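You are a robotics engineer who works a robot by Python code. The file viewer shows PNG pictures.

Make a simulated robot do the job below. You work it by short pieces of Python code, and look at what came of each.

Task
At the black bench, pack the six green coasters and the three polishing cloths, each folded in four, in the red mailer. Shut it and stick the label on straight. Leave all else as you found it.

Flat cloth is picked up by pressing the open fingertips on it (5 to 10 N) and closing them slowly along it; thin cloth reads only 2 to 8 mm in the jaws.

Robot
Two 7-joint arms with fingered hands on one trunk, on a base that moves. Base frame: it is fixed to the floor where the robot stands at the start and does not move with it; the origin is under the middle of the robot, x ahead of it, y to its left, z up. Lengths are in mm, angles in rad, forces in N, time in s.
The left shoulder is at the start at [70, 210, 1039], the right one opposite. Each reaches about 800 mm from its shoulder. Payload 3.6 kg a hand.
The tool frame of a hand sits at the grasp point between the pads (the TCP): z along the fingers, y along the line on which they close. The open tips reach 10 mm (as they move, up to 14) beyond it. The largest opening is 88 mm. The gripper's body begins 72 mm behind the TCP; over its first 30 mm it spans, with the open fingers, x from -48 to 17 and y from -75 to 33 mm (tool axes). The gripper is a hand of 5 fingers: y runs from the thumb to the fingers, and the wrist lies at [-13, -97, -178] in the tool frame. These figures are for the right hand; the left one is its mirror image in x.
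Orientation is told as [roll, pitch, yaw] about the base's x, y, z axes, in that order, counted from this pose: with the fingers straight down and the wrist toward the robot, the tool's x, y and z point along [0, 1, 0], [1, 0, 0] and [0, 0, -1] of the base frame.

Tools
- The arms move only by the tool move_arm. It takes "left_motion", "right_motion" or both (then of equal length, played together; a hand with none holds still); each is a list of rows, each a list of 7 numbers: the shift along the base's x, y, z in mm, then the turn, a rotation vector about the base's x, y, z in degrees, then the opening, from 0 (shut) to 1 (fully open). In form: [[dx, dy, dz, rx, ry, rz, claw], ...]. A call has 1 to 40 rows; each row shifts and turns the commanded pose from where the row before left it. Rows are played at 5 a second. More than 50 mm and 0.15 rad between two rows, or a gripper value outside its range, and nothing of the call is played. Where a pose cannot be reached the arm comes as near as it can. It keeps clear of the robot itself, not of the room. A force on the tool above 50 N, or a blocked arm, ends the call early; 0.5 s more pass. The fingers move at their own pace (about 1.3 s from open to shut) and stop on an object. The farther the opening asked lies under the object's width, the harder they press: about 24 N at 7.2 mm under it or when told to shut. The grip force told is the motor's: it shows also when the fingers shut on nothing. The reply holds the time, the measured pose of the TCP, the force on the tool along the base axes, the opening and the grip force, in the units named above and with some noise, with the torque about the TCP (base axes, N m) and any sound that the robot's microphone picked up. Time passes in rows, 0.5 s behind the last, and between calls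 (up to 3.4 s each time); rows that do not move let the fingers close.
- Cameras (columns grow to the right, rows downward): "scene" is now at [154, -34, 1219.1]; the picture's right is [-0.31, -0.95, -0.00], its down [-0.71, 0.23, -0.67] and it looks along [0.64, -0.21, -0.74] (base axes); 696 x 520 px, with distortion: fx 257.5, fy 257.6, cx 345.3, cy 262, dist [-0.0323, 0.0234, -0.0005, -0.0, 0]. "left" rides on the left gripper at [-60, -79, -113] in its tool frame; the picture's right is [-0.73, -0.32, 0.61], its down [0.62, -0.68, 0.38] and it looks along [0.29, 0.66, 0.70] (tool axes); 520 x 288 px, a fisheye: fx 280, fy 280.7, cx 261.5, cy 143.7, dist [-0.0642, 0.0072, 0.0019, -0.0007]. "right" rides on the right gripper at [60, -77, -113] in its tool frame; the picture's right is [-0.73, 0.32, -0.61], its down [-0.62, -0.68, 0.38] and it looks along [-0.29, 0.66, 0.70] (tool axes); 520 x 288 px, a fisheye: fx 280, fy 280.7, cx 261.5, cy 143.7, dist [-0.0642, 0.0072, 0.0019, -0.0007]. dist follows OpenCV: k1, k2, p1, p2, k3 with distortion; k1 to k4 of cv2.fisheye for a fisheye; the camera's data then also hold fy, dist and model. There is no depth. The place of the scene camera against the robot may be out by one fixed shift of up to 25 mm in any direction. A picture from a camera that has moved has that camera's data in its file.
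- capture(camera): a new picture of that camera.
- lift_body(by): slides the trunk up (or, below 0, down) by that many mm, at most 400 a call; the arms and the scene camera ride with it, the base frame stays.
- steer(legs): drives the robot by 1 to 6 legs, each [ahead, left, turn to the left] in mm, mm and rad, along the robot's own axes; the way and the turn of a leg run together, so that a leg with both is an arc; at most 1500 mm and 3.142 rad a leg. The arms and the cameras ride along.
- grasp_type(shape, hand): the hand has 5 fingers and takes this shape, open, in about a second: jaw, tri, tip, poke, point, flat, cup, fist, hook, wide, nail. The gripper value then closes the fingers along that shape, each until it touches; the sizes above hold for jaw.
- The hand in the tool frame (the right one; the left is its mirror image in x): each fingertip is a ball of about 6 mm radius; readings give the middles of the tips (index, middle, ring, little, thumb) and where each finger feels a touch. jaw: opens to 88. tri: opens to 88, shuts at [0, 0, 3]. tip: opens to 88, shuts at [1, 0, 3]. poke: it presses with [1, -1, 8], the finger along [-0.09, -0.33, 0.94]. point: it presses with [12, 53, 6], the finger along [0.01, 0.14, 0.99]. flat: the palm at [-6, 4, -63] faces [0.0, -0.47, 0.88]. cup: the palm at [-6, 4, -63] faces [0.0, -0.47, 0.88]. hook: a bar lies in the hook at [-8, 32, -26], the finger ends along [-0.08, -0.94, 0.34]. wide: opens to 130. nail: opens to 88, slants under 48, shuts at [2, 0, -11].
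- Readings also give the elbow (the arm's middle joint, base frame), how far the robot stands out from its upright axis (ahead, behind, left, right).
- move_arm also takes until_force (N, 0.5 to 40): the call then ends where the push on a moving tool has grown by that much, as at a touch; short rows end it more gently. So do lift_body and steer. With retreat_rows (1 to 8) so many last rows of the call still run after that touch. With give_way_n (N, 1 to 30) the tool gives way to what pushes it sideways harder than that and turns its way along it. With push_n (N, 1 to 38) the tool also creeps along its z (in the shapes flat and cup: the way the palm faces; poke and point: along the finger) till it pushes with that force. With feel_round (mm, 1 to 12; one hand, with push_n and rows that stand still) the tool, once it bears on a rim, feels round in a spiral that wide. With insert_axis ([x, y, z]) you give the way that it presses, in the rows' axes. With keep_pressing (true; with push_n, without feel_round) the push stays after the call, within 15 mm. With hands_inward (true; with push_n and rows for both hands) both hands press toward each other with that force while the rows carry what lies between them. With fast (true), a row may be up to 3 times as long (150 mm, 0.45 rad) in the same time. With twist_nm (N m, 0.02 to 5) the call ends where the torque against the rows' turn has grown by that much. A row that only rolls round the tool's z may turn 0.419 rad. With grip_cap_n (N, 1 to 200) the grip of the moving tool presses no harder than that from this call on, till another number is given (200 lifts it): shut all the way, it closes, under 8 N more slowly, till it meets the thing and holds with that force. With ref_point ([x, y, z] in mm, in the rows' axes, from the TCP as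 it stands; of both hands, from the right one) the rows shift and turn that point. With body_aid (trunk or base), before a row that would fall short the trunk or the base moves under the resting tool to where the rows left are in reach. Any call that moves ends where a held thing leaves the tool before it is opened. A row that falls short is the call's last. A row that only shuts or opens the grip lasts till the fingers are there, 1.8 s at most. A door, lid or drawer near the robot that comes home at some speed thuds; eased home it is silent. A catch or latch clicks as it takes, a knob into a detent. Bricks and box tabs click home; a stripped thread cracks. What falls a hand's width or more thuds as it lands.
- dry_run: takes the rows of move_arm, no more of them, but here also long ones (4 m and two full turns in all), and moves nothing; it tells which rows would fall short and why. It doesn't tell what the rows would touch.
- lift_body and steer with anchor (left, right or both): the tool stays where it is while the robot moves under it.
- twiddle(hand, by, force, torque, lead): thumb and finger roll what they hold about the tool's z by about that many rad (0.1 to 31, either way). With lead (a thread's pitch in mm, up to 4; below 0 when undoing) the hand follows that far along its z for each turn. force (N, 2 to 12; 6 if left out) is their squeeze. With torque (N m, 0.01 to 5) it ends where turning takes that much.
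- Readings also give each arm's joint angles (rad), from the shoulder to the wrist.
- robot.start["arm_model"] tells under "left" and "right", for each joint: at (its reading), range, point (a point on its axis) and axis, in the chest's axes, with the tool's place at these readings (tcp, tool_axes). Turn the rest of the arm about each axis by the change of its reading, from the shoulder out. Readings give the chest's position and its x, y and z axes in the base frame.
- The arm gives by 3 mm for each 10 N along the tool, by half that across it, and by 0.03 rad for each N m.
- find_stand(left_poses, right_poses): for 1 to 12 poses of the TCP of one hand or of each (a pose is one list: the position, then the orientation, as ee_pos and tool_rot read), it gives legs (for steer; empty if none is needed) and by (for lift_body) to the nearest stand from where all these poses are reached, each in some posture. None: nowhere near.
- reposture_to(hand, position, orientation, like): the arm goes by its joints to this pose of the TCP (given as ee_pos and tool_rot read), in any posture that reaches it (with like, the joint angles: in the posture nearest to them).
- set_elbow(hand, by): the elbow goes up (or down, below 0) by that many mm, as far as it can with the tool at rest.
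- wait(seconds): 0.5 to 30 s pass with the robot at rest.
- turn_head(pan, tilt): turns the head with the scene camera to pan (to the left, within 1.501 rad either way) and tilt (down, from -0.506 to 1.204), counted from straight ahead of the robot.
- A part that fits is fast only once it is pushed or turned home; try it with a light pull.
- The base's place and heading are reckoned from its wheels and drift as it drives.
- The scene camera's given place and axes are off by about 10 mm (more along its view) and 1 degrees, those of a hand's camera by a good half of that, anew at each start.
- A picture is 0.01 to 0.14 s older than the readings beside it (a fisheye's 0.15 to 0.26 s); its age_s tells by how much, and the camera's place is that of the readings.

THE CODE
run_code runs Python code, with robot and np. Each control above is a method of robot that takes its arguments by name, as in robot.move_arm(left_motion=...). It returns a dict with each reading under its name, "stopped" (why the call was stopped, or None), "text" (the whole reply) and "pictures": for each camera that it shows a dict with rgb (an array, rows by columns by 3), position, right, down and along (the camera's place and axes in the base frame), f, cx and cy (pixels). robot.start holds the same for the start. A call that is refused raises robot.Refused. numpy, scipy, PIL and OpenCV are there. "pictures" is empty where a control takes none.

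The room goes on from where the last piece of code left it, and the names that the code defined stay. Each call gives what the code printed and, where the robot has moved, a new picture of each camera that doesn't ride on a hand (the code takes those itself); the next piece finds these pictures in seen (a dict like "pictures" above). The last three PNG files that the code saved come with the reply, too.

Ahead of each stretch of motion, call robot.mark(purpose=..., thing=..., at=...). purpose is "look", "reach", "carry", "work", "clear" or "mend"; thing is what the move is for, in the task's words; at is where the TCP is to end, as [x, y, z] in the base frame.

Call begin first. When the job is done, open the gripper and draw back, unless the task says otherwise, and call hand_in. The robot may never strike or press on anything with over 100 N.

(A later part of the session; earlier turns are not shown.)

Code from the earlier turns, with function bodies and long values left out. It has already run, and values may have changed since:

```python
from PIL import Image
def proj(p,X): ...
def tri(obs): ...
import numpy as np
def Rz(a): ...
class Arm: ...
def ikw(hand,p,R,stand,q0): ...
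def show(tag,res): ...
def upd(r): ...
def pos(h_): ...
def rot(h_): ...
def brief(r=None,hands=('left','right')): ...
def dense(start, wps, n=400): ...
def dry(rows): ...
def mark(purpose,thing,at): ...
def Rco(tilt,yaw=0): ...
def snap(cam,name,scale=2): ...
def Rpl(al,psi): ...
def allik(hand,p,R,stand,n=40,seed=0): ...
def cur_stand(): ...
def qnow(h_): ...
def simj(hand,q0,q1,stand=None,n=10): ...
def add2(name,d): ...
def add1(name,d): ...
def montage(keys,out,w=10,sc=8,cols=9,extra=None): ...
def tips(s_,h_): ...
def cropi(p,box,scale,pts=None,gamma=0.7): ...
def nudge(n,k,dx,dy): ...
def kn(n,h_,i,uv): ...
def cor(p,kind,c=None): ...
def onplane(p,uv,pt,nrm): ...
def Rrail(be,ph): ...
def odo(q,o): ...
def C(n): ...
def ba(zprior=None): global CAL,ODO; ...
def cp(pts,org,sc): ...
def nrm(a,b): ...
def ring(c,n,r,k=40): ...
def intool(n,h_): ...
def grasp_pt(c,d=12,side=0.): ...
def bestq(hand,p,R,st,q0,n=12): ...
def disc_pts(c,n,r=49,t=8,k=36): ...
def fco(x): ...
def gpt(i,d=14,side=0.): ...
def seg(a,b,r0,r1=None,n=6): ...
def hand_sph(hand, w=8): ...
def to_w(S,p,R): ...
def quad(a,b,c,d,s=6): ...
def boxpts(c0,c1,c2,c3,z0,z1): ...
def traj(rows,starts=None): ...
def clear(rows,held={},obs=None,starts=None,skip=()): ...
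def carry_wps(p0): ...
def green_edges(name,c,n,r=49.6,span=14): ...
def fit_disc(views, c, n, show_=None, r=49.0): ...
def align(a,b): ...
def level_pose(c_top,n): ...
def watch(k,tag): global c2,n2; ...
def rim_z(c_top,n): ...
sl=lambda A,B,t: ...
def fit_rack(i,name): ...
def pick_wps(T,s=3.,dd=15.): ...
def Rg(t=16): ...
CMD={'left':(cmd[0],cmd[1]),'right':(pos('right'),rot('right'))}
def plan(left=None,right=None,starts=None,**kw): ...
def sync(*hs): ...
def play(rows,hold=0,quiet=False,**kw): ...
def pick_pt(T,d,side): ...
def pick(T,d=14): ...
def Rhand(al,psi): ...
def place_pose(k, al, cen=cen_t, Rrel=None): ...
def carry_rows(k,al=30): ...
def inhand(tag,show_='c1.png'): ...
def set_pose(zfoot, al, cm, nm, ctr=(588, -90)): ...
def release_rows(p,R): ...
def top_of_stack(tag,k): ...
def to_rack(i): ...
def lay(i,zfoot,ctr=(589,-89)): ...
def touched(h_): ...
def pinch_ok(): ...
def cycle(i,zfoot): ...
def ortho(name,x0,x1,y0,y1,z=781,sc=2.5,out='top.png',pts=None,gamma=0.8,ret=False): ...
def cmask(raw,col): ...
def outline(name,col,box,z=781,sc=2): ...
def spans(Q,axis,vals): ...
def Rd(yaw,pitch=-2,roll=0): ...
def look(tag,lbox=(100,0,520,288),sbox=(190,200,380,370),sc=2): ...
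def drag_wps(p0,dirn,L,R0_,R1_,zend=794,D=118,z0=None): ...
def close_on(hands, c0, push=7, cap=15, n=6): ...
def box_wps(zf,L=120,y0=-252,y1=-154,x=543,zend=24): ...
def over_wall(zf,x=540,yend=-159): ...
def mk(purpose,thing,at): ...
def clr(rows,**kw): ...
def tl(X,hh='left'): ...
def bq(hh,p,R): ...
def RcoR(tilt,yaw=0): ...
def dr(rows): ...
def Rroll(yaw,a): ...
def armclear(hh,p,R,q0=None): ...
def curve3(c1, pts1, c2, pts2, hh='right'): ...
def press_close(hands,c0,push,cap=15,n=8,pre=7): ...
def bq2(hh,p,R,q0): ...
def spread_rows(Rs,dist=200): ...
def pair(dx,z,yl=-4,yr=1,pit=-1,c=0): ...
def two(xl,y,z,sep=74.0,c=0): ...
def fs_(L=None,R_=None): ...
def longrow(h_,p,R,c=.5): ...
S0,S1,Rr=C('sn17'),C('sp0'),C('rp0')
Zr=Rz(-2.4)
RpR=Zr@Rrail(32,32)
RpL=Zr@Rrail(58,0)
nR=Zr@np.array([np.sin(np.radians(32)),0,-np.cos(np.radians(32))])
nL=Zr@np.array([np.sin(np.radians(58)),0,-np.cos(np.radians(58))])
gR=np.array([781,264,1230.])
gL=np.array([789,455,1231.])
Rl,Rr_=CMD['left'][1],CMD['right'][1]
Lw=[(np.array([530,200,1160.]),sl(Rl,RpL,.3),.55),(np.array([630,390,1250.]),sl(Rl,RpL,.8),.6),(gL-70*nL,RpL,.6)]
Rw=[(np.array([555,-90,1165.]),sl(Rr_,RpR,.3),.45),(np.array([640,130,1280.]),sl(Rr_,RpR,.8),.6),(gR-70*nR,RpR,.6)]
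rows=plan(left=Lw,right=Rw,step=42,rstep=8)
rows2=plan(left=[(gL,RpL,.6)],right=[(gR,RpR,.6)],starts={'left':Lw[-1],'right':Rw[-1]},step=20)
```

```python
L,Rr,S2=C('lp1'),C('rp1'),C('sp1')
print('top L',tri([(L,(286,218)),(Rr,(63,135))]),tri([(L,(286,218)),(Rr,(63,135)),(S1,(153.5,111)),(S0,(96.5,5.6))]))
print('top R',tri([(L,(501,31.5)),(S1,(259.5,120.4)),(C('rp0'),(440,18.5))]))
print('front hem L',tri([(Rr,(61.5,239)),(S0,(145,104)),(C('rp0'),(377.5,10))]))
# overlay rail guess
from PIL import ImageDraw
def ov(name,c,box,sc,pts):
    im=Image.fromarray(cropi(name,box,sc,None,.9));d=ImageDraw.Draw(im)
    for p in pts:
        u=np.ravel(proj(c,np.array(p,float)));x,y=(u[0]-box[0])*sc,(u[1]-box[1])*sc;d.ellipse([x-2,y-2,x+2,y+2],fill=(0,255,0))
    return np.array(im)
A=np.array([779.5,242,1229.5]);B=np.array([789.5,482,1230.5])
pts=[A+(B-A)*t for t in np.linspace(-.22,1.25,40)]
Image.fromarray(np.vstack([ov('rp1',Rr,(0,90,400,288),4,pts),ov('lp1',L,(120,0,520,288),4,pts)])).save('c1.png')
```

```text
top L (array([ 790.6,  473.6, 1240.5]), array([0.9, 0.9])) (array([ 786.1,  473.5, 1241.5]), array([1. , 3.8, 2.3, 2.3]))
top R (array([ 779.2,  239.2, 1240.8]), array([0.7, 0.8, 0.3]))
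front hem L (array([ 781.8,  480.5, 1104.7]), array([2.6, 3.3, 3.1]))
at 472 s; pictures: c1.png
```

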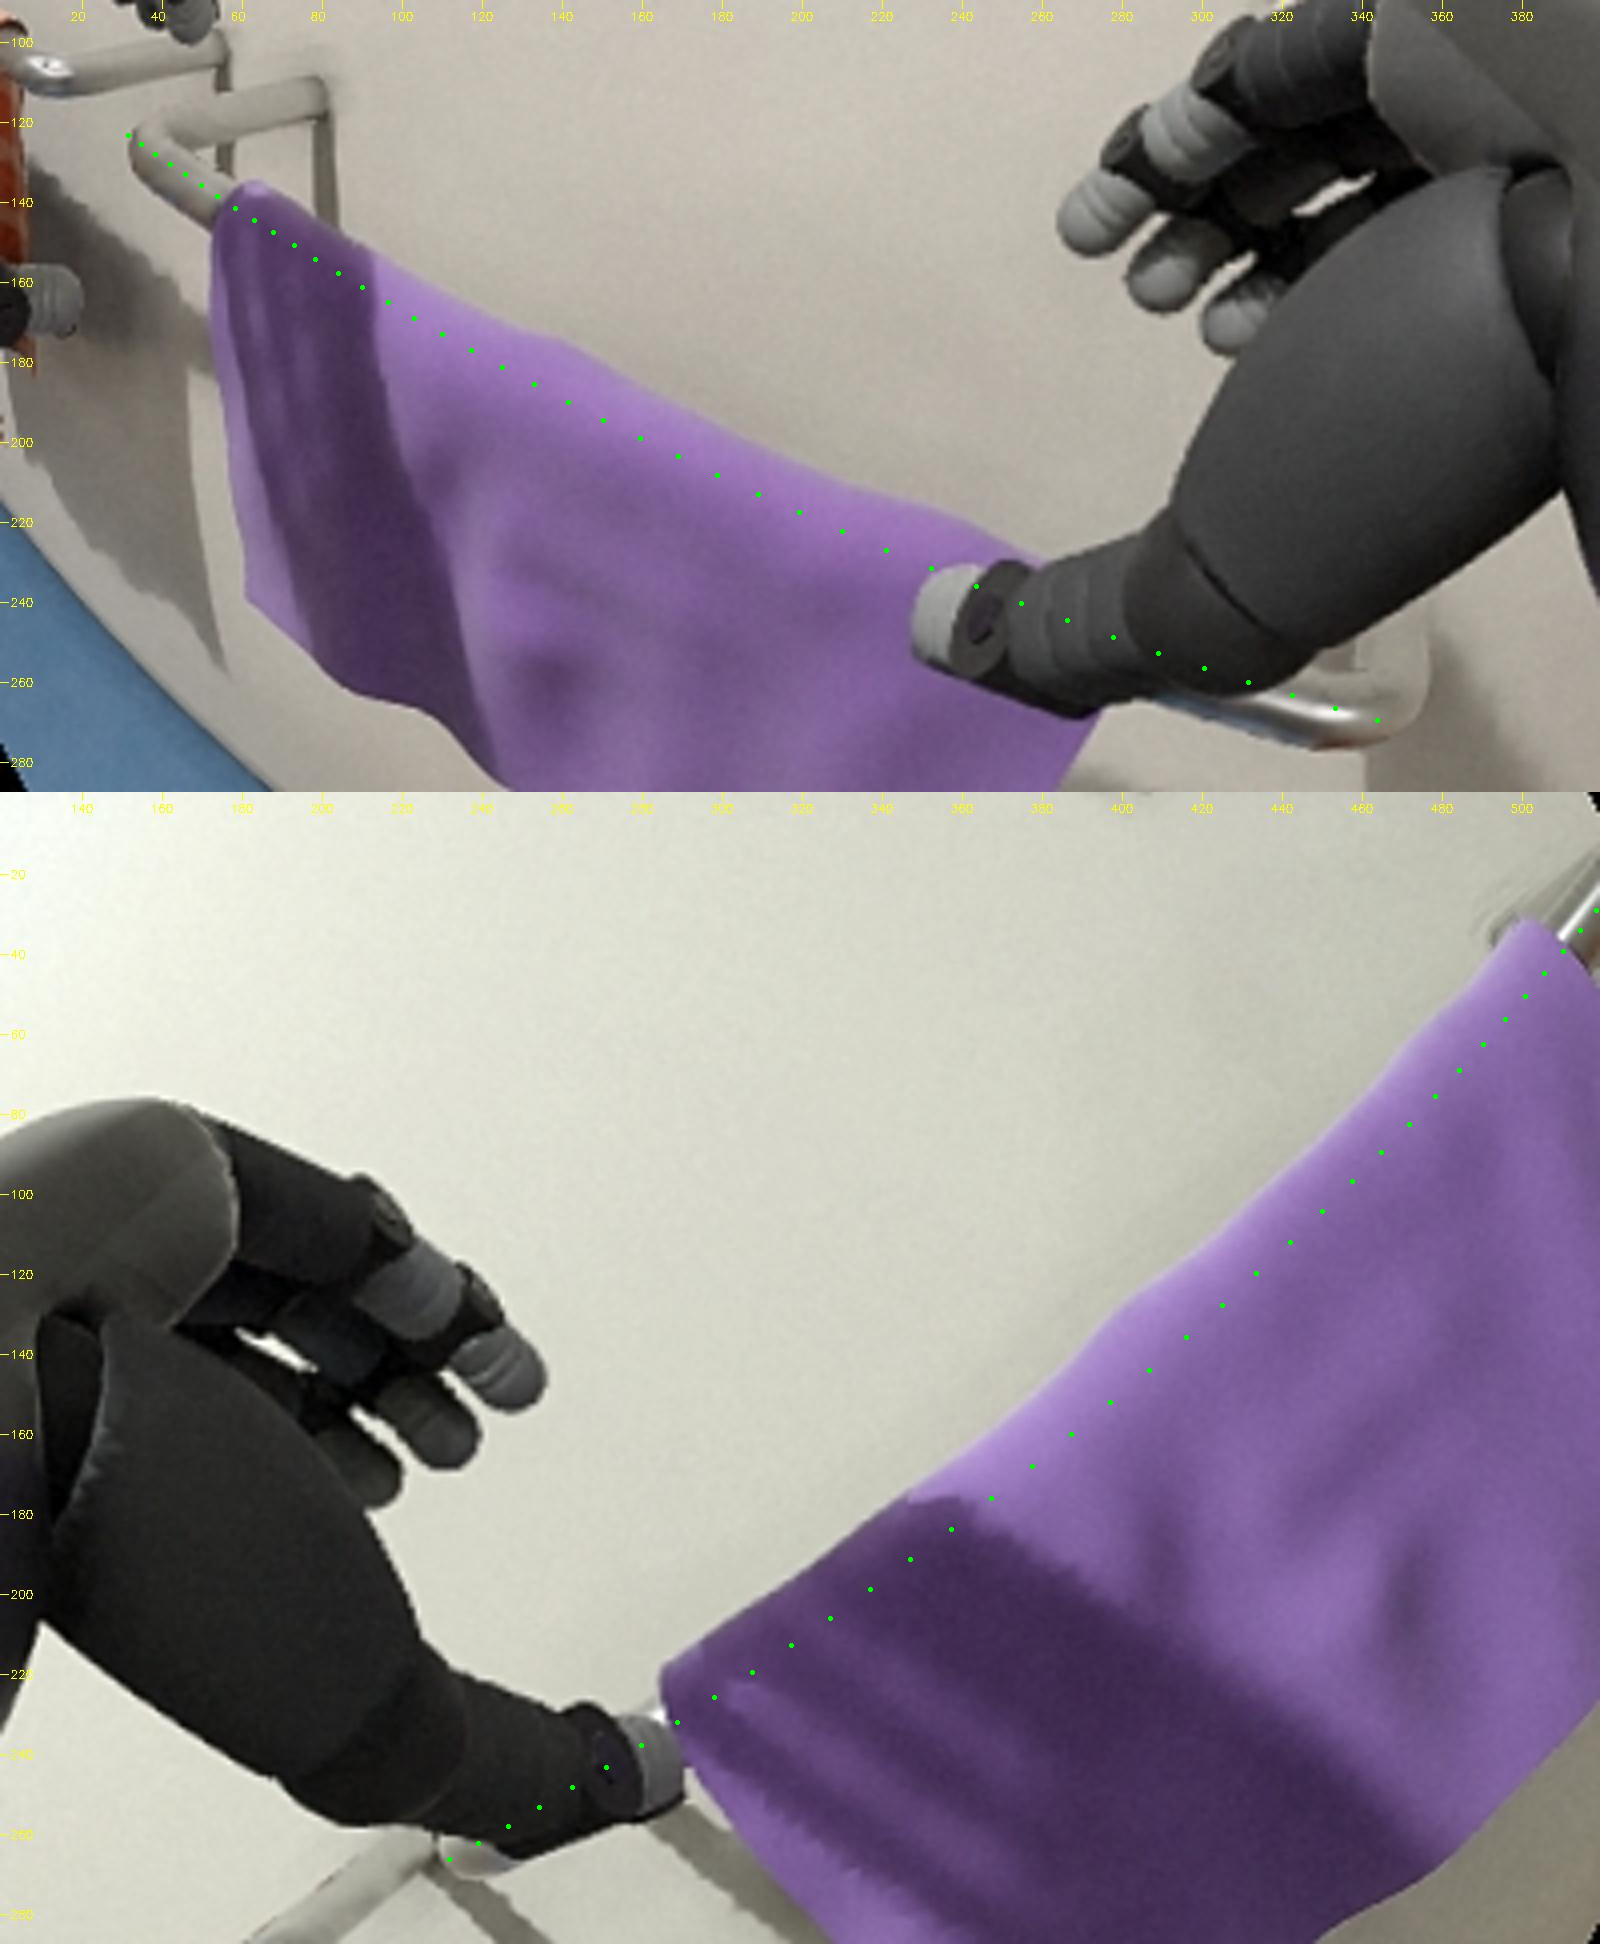

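```python
sync()
gR=np.array([780.3,263,1229.5]);gL=np.array([788.5,451,1230])
rows=plan(left=[(gL-25*nL,RpL,.55),(gL,RpL,.48)],right=[(gR-25*nR,RpR,.55),(gR,RpR,.48)],step=[18,10])
if dr(rows):
    r=play(rows,until_force=8)
    if not r['stopped']:
        mk('work','purple polishing cloth',gR)
        r=play({h_+'_motion':[[0,0,0,0,0,0,0]]*2 for h_ in('left','right')},grip_cap_n=8)
        print(r['left_fingertips'],r['right_fingertips']);print([l for l in r['text'].split('\n') if 'touch' in l])
    look('p2',sbox=(120,60,330,200))
```

```text
7 every row is in reach
t 475.4 stopped: None
  left [788.5, 451.4, 1229.9] [0.004, -1.014, -0.044] F [-0.5, -0.4, 0.5] w 42.1 gf 0.0 q [1.37, 0.91, -1.31, 1.13, 1.09, 0.05, 0.32] elb [291.0, 447.0, 1236.0]
  right [780.8, 262.9, 1230.5] [0.562, -0.558, -0.045] F [-0.7, -0.7, 1.2] w 43.5 gf 0.0 q [1.66, -0.16, -1.62, 0.85, 0.48, -0.81, 1.79] elb [477.0, -97.0, 1296.0]
  ! left joints allow a turn about the tool's z of: [0.0, 0.0]
  ! right joints allow a turn about the tool's z of: [0.524, -1.222]
   left is off its command by [ 1.1 -0.8  2.2]
t 477.7 stopped: None
  left [789.6, 450.2, 1232.2] [0.012, -1.018, -0.051] F [4.5, 0.1, 5.1] w 6.9 gf 5.3 q [1.38, 0.91, -1.31, 1.13, 1.09, 0.05, 0.33] elb [292.0, 447.0, 1237.0]
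  right [781.8, 262.0, 1230.4] [0.562, -0.558, -0.045] F [1.7, -1.2, 2.2] w 5.8 gf 8.0 q [1.66, -0.16, -1.62, 0.85, 0.48, -0.81, 1.79] elb [477.0, -97.0, 1296.0]
  ! left_mean force: [0.85, -0.12, 2.2]
  ! left_touch: [-, -, -, [38.2, 3.2, -6.0], -]
  ! right_mean force: [0.31, -0.46, 1.3]
  ! right_touch: [-, -, -, [-39.3, 4.1, -23.1], [1.1, -9.9, 1.3]]
  ! left joints allow a turn about the tool's z of: [0.0, 0.0]
  ! right joints allow a turn about the tool's z of: [0.524, -1.222]
[[-6.4, 9.1, 4.8], [10.2, 10.5, 4.4], [23.5, 10.2, 2.5], [36.1, 5.3, -10.8], [0.9, -18.0, 2.8]] [[4.6, 10.6, 5.2], [-9.9, 7.6, 4.9], [-24.6, 3.0, 0.7], [-36.0, 1.7, -10.6], [-0.2, -15.8, 2.8]]
['left_touch: [-, -, -, [38.2, 3.2, -6.0], -]', 'right_touch: [-, -, -, [-39.3, 4.1, -23.1], [1.1, -9.9, 1.3]]']
at 478 s; pictures: scene, c2.png, c1.png
```

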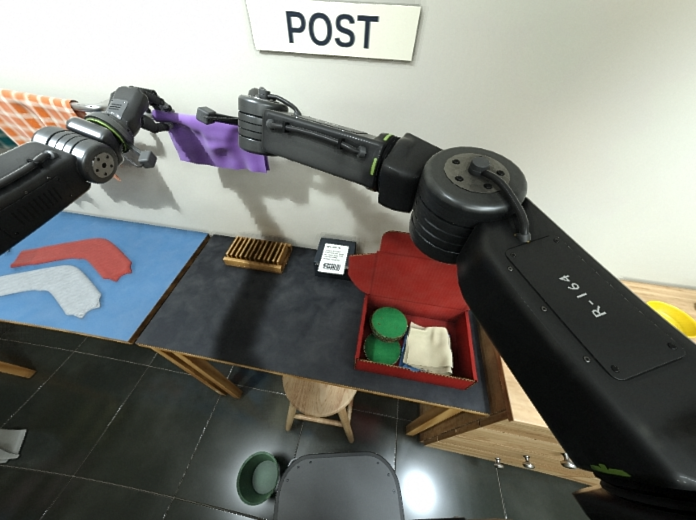

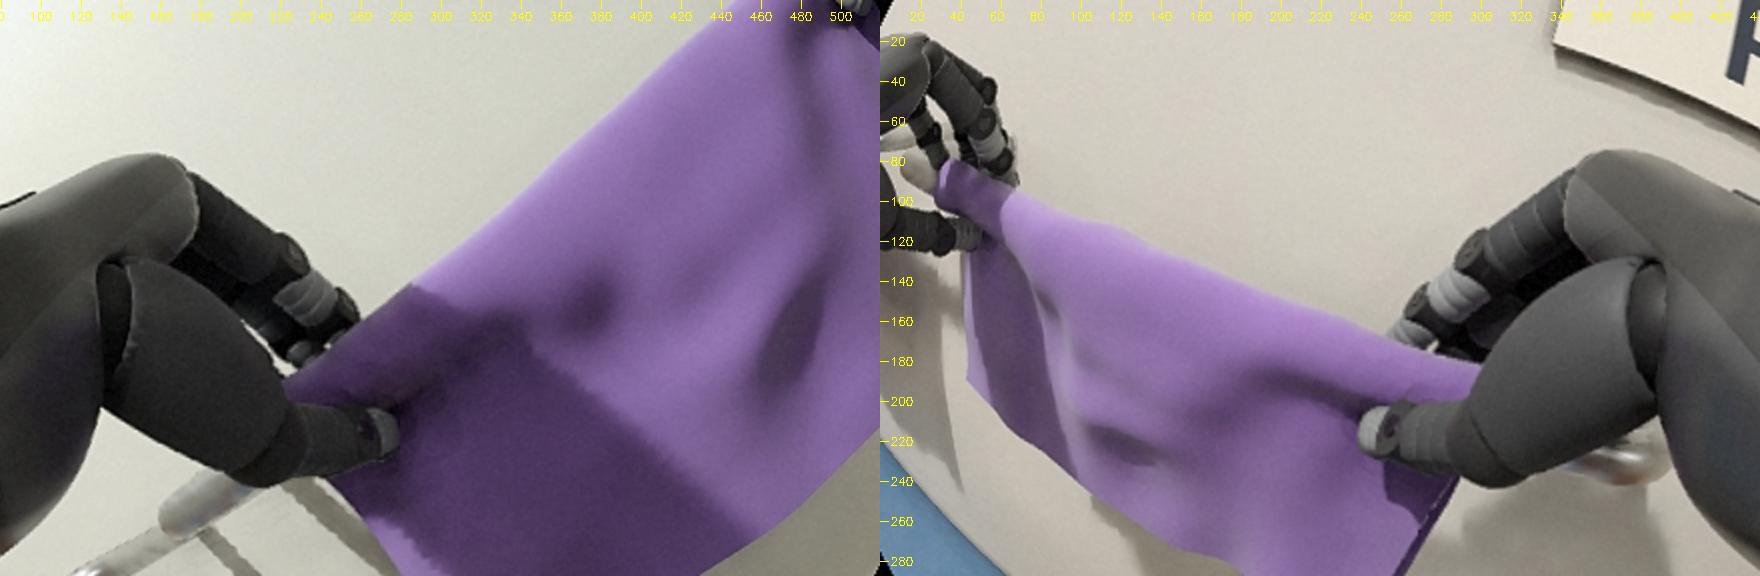

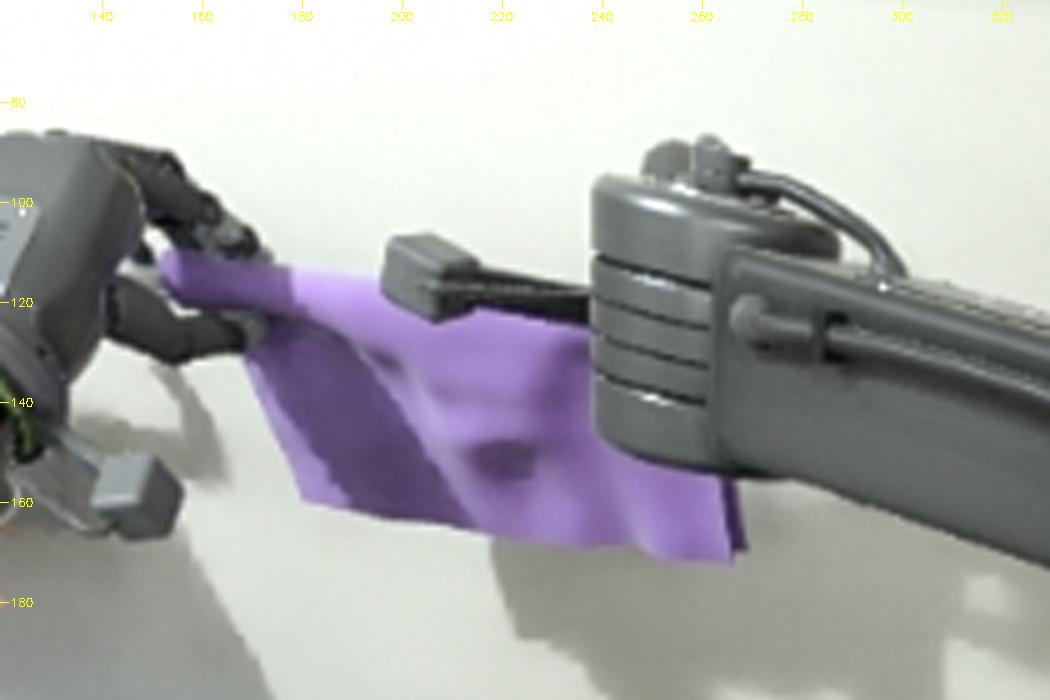

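```python
yL=RpL[:,1];yR=RpR[:,1]
steps=[2,2.5,2.5,2.5,2.5,2.5,3,3,3,3]
rows={'left_motion':[list(-nL*s-(yL*.5 if i<3 else 0))+[0,0,0,0] for i,s in enumerate(steps)],
      'right_motion':[list(-nR*s-(yR*.5 if i<3 else 0))+[0,0,0,0] for i,s in enumerate(steps)]}
r=play(rows,hold=1,grip_cap_n=10)
print(r['left_fingertips'],r['right_fingertips']);print([l for l in r['text'].split('\n') if 'touch' in l])
look('p3',sbox=(120,60,330,200))
```

```text
right is off its command by [-0.8   0.76  2.82]
t 480.9 stopped: None
  left [764.9, 452.2, 1242.6] [0.005, -1.014, -0.044] F [0.1, -0.2, 0.3] w 2.1 gf 10.2 q [1.25, 0.97, -1.09, 1.26, 1.04, -0.06, 0.29] elb [270.0, 458.0, 1221.0]
  right [764.2, 264.4, 1254.0] [0.559, -0.562, -0.04] F [2.3, 0.4, 7.3] w 0.0 gf 5.1 q [1.72, -0.14, -1.62, 0.94, 0.52, -0.87, 1.8] elb [478.0, -104.0, 1313.0]
  ! right_touch: [-, -, [-28.4, 3.5, 8.1], -, -]
  ! left joints allow a turn about the tool's z of: [0.0, 0.0]
  ! right joints allow a turn about the tool's z of: [0.524, -1.396]
[[-4.0, 4.7, 3.4], [9.3, 4.0, 1.8], [22.7, 2.8, 0.0], [35.2, 1.7, -10.6], [-0.1, -7.2, 1.2]] [[5.9, 4.8, 3.8], [-8.5, 3.0, 3.1], [-23.2, 4.5, 2.2], [-34.7, 1.8, -10.2], [0.2, -6.9, 2.0]]
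['right_touch: [-, -, [-28.4, 3.5, 8.1], -, -]']
at 482 s; pictures: scene, c2.png, c1.png
```

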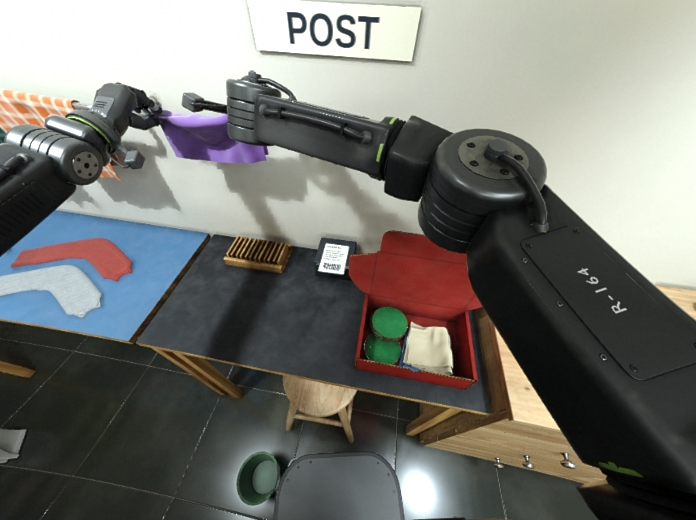

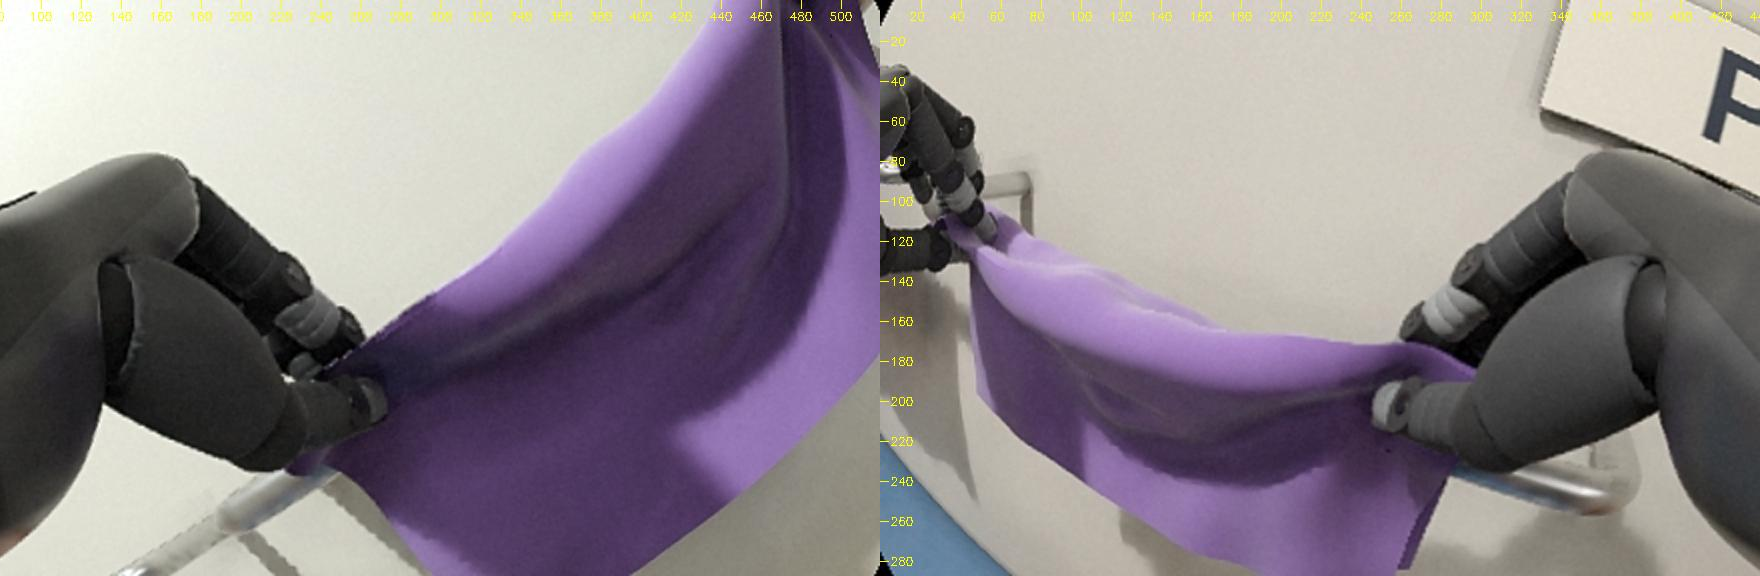

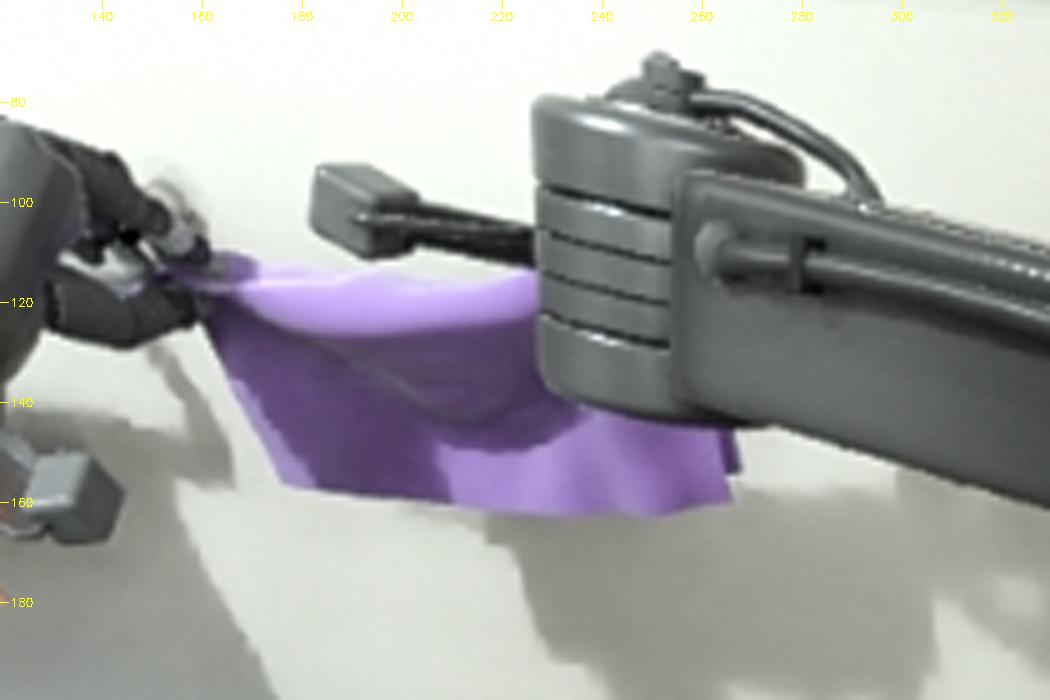

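```python
sync()
pl,pr=CMD['left'][0],CMD['right'][0]
RuL=Zr@Rrail(35,0);RuR=Zr@Rrail(28,22)
Lw=[(pl+[-3,1,8],RpL,0),(pl+[-8,3,35],sl(RpL,RuL,.3),0),(np.array([745,457,1300.]),sl(RpL,RuL,.6),0)]
Rw=[(pr+[-3,0,6],RpR,0),(pr+[-12,0,28],sl(RpR,RuR,.2),0),(np.array([738,264,1302.]),sl(RpR,RuR,.5),0)]
rows=plan(left=Lw,right=Rw,step=[5,12,14])
if dr(rows):
    mk('work','purple polishing cloth',Rw[-1][0])
    r=play(rows,hold=1,grip_cap_n=18)
    print(r['left_fingertips'],r['right_fingertips'])
    look('p4',sbox=(120,60,330,200))
```

```text
8 every row is in reach
   right is off its command by [ 0.6  0.2 -2.6]
t 484.2 stopped: None
  left [744.8, 456.2, 1300.0] [-0.005, -0.775, -0.04] F [0.1, 0.1, 0.0] w 0.0 gf 18.2 q [1.72, 1.02, -1.5, 1.26, 1.52, -0.36, 0.06] elb [262.0, 464.0, 1299.0]
  right [738.6, 264.2, 1299.4] [0.476, -0.518, -0.045] F [0.6, -0.3, 0.3] w 0.0 gf 8.4 q [1.84, -0.17, -1.59, 0.95, 0.7, -1.03, 1.67] elb [466.0, -96.0, 1348.0]
  ! left joints allow a turn about the tool's z of: [0.0, 0.0]
  ! right joints allow a turn about the tool's z of: [0.349, -0.873]
[[-5.2, 2.9, 4.4], [11.0, 2.9, 2.7], [21.4, -4.2, -1.0], [34.9, 0.1, -9.6], [1.2, -5.8, 1.1]] [[4.4, 4.3, 3.0], [-9.6, 2.4, 4.0], [-23.2, -2.0, -0.9], [-34.7, 1.8, -10.2], [0.2, -6.9, 2.0]]
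at 485 s; pictures: scene, c2.png, c1.png
```

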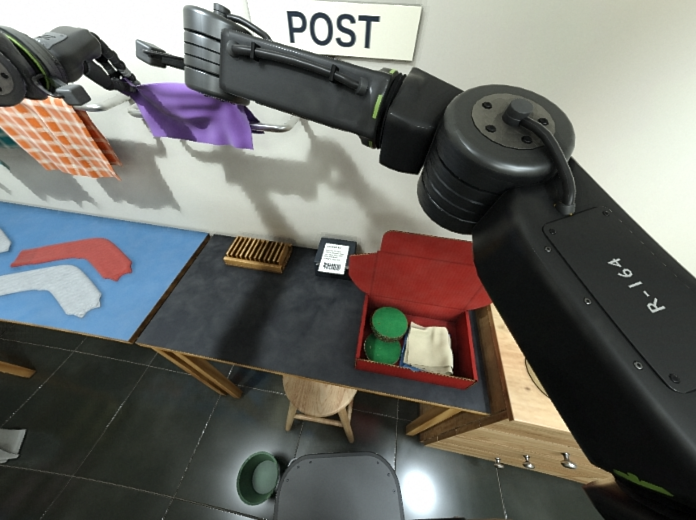

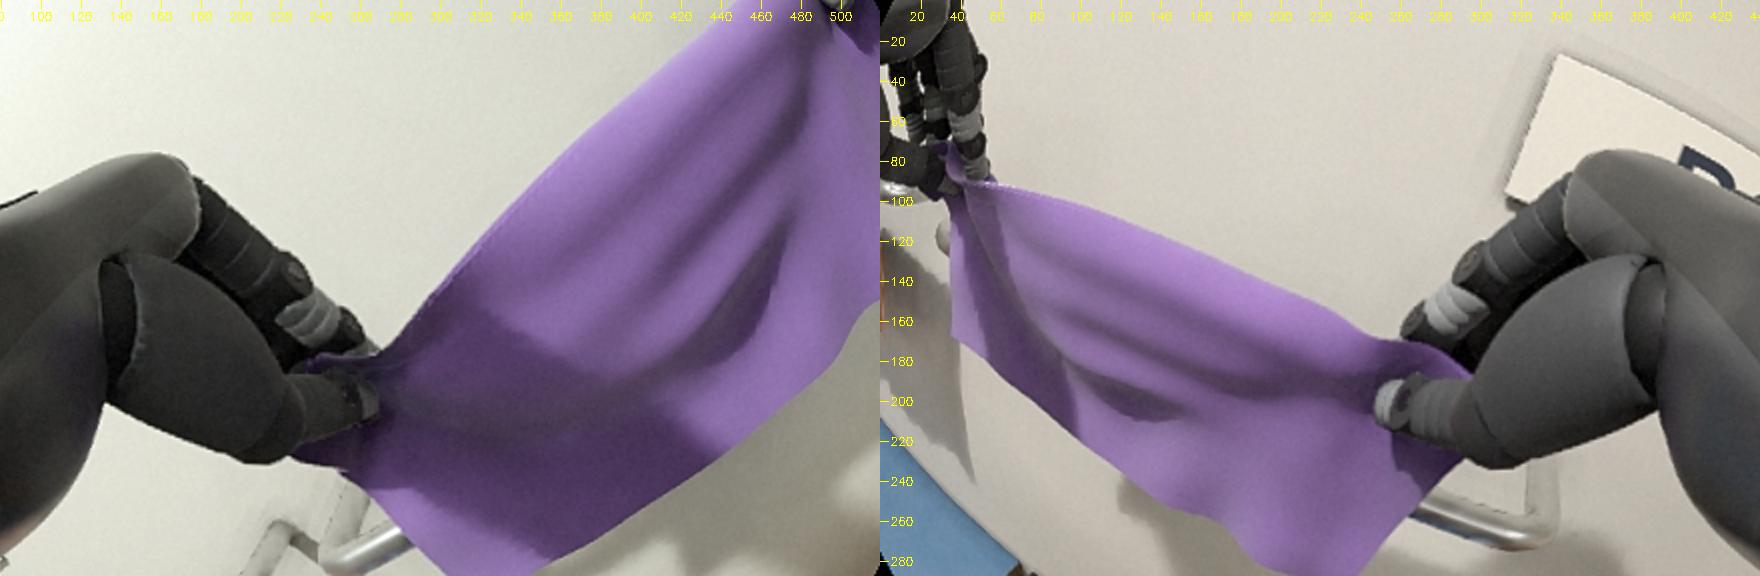

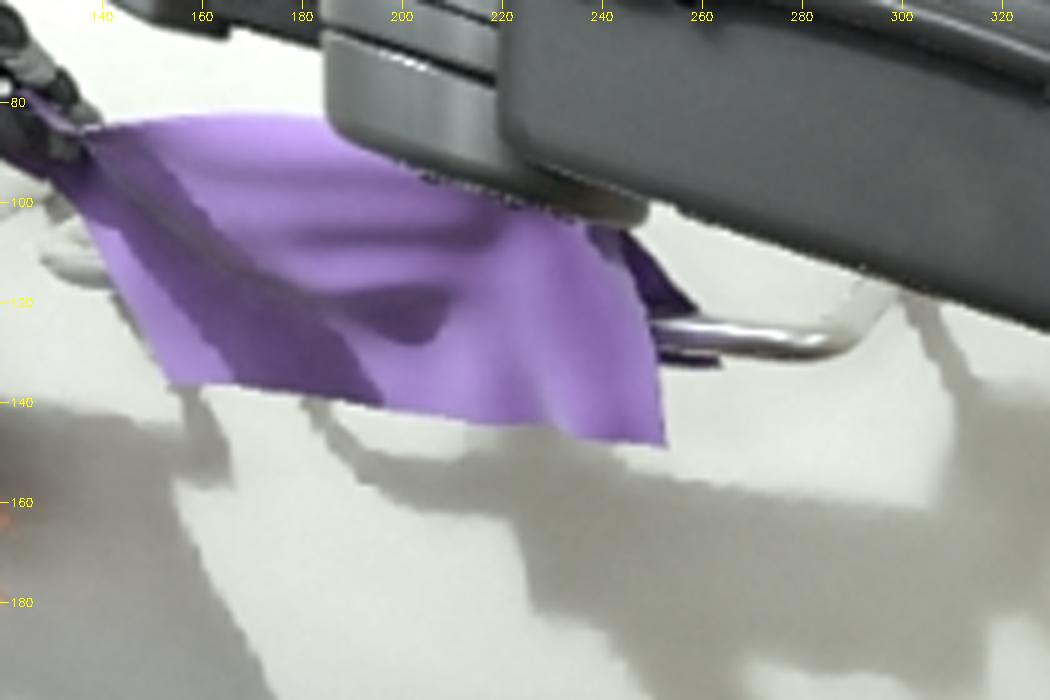

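```python
sync()
Rl,Rr_=CMD['left'][1],CMD['right'][1]
eL=Rd(-7,8,-3);eR=Rd(6,8,3)
def pr2(x,y,z,t,sep=194):
    return (np.array([x+0.04*sep,y+sep,z]),sl(Rl,eL,t),0),(np.array([x,y,z],float),sl(Rr_,eR,t),0)
Wp=[pr2(715,260,1322,.08,193),pr2(680,248,1325,.2),pr2(610,205,1275,.45),pr2(520,130,1160,.8),pr2(462,80,1075,1)]
rows=plan(left=[w[0] for w in Wp],right=[w[1] for w in Wp],step=[14,18,28,30,28],rstep=5)
ok=dr(rows);clr(rows)
```

```text
19 every row is in reach
{}
at 485 s; pictures: scene
```

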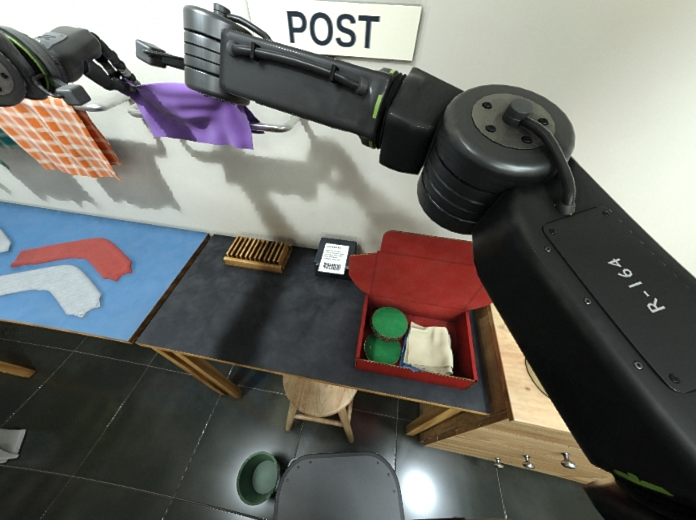

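```python
eR=Rd(6,8,10)
Wp=[pr2(715,260,1322,.08,193),pr2(680,248,1325,.2),pr2(610,205,1275,.45),pr2(520,130,1160,.8),pr2(462,80,1075,1)]
rows=plan(left=[w[0] for w in Wp],right=[w[1] for w in Wp],step=[14,18,28,30,28],rstep=5)
if dr(rows):
    mk('carry','purple polishing cloth',[462,80,925])
    r=play(rows)
    snap('scene','sp5a',0)
    if not r['stopped']:
        r=upd(robot.lift_body(by=-150));brief(r,['left','right']);sync();st=cur_stand()
    look('p5',sbox=(170,235,370,385))
```

```text
19 every row is in reach
t 489.5 stopped: None
  left [470.0, 274.4, 1075.5] [-0.052, 0.141, -0.131] F [0.1, -1.1, 1.6] w 0.0 gf 17.7 q [1.69, 1.32, -1.71, 2.3, 1.27, -1.12, 0.77] elb [178.0, 493.0, 1277.0]
  right [461.9, 78.9, 1075.5] [0.176, 0.138, 0.129] F [0.8, -0.1, 2.3] w 0.0 gf 8.1 q [2.03, 0.24, -1.98, 2.23, 1.19, -1.18, 2.22] elb [480.0, -222.0, 1392.0]
  ! left joints allow a turn about the tool's z of: [1.92, -1.745]
  ! right joints allow a turn about the tool's z of: [1.92, -3.316]
t 492.4 stopped: None
  left [470.0, 274.3, 925.7] [-0.052, 0.141, -0.131] F [0.7, -1.0, 1.5] w 0.0 gf 18.0 q [1.73, 1.32, -1.75, 2.3, 1.27, -1.11, 0.78] elb [178.0, 493.0, 1130.0]
  right [461.5, 79.0, 926.4] [0.176, 0.138, 0.129] F [1.4, 0.4, 1.8] w 0.0 gf 8.4 q [2.03, 0.24, -1.98, 2.23, 1.19, -1.18, 2.22] elb [480.0, -222.0, 1243.0]
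at 493 s; pictures: scene, c2.png, c1.png
```

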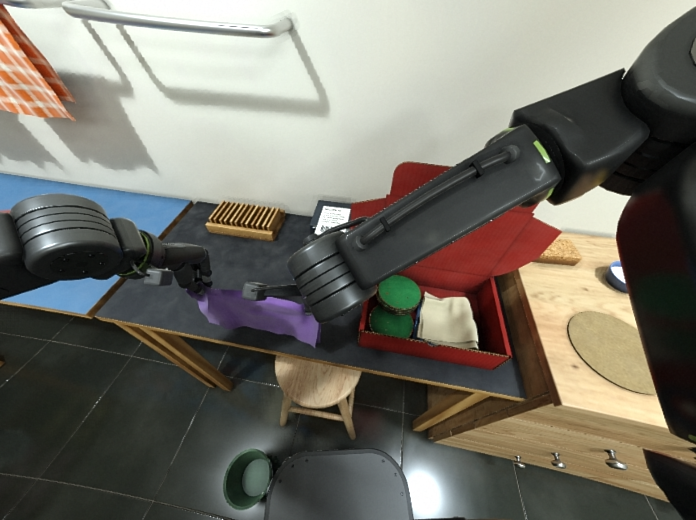

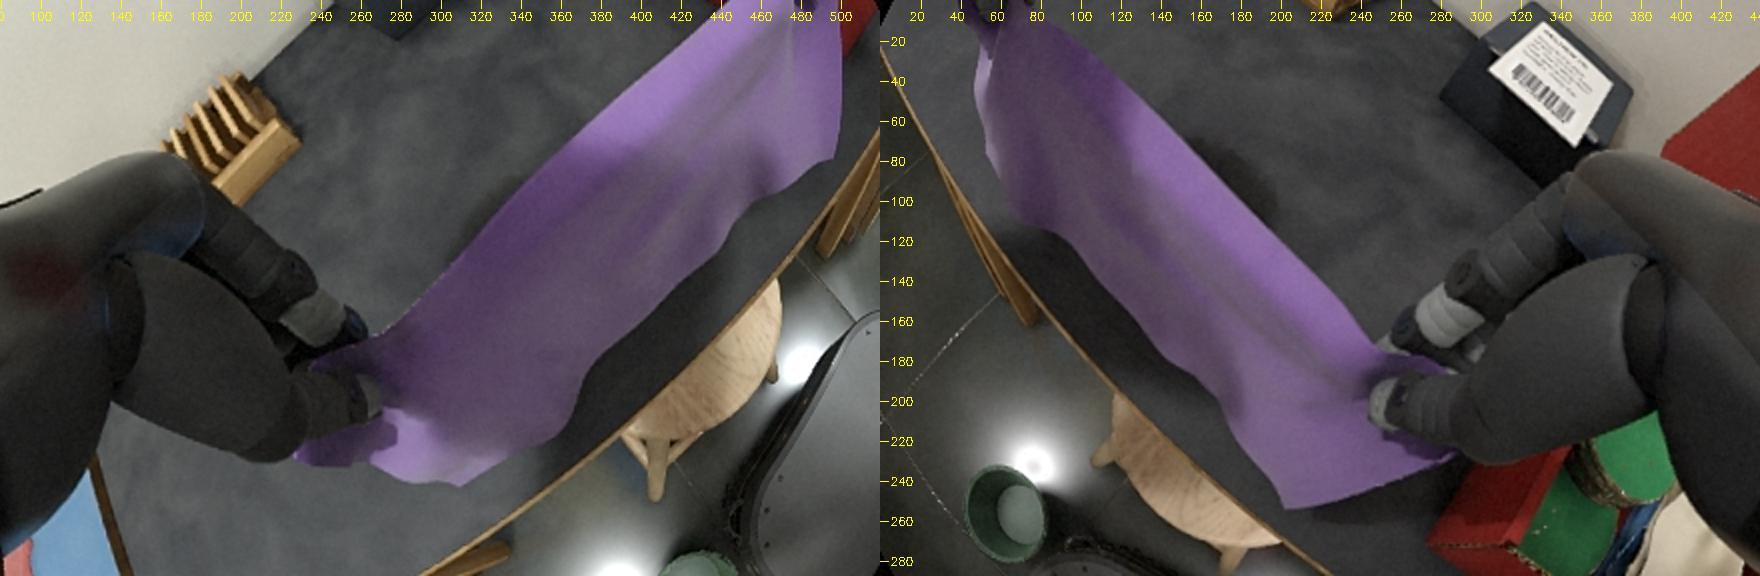

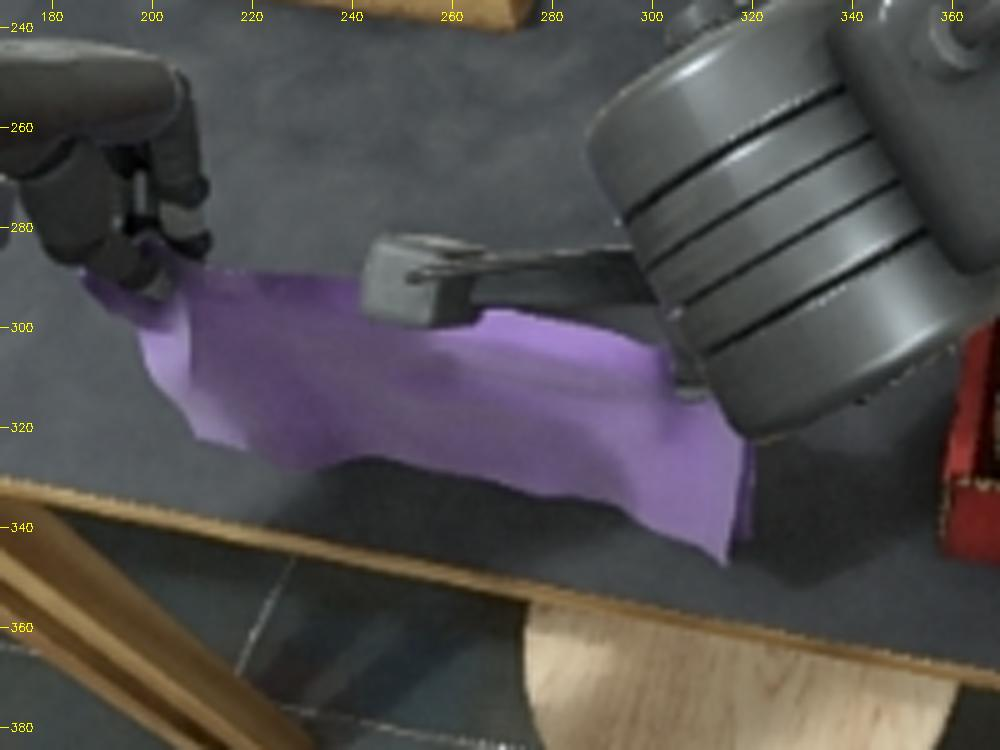

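```python
S,L,Rr=C('sp5'),C('lp5'),C('rp5')
print('NL',tri([(S,(209,322)),(L,(310,243)),(Rr,(53,76))]))
print('NR',tri([(S,(314.8,347.5)),(L,(496.5,78)),(Rr,(202,254))]))
print('FR', [onplane(S,(319.7,342),[0,y,0],[0,1,0]).round(0) for y in(60,63,66,69)])
poly=[(209,322),(219,325),(228,328.5),(244,326),(260,329),(275,333.5),(290,334.5),(300,340),(314.8,347.5)]
curve3(Rr,[(70,111),(88,116),(125,152),(160,186),(180,220)],S,np.array(poly),'right')
Image.fromarray(cropi('sp5a',(150,230,400,380),5,None,.8)).save('c1.png')
```

```text
NL (array([454.5, 302.1, 814.2]), array([1.3, 0.8, 0.7]))
NR (array([429. ,  71.1, 825. ]), array([0.7, 0.8, 0.1]))
FR [array([429.,  60., 854.]), array([438.,  63., 832.]), array([446.,  66., 810.]), array([455.,  69., 788.])]
(70, 111) [232. 328.] [441.9 242.8 829.4] [0.1 0.1] [145.6  15.  123.3]
(88, 116) [241. 326.] [456.9 236.1 807.3] [0.1 0.1] [133.7  31.9 141.4]
(125, 152) [267. 331.] [463.3 187.1 786.7] [0.1 0.1] [ 81.5  34.8 152.8]
(160, 186) [289. 334.] [461.  136.7 790.5] [0.1 0.1] [ 33.   25.6 141.6]
(180, 220) [302. 341.] [444.2 102.  807.7] [0.1 0.1] [  3.7   2.3 122.1]
at 493 s; pictures: c1.png
```

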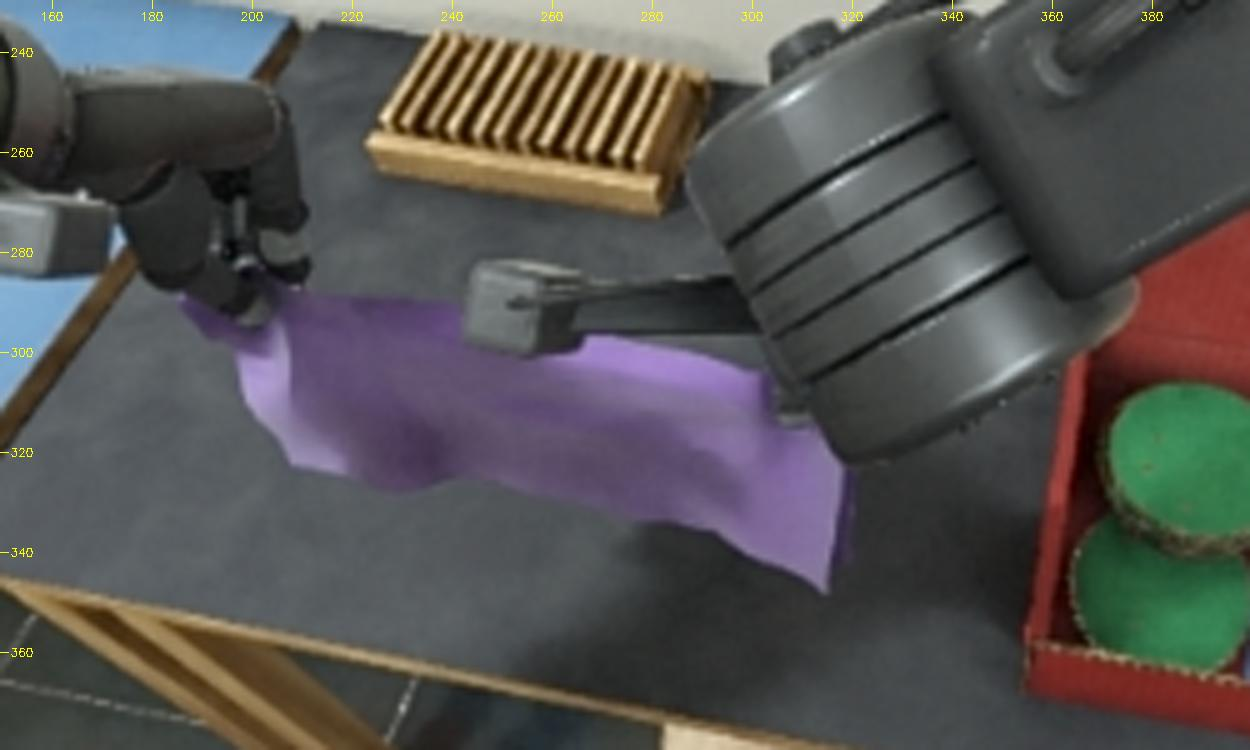

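```python
def pr3(x,y,z,yl,yr,ro,c=0):
    return (np.array([x+8,y+196,z-(1 if z<830 else 0)]),Rd(yl,8,-3),c),(np.array([x,y,z],float),Rd(yr,8,ro),c)
Wp=[pr3(476,81,900,-7,6,10),pr3(505,82,888,-6,5,9),pr3(541,83,868,-5,3,7),pr3(572,84,838,-4,1,5),pr3(591,84,810,-4,1,4),pr3(597,84,800,-4,1,4)]
rows=plan(left=[w[0] for w in Wp],right=[w[1] for w in Wp],step=16)
ok=dr(rows);clr(rows)
if ok:
    mk('work','purple polishing cloth',Wp[-1][1][0])
    r=play(rows,hold=1)
    look('p6',sbox=(195,225,375,365))
```

```text
14 every row is in reach
   near ('left', 'bench') 9 mm at row 14 [610.0, 288.0, 795.0]
   near ('right', 'bench') 10 mm at row 14 [602.0, 75.0, 796.0]
{'l:bench': (9, 14), 'r:lid': (31, 12), 'r:bench': (10, 14)}
t 496.2 stopped: None
  left [604.9, 280.2, 798.5] [-0.051, 0.14, -0.08] F [0.4, -1.6, 2.1] w 0.0 gf 17.9 q [1.44, 0.9, -1.8, 1.68, 1.14, -0.81, 0.74] elb [294.0, 446.0, 1084.0]
  right [597.6, 83.9, 799.1] [0.07, 0.134, 0.03] F [1.4, -0.7, 2.3] w 0.0 gf 9.3 q [1.61, 0.2, -2.04, 1.65, 1.0, -1.12, 1.87] elb [506.0, -206.0, 1119.0]
  ! left joints allow a turn about the tool's z of: [1.396, -1.92]
  ! right joints allow a turn about the tool's z of: [1.222, -0.873]
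at 496 s; pictures: scene, c2.png, c1.png
```

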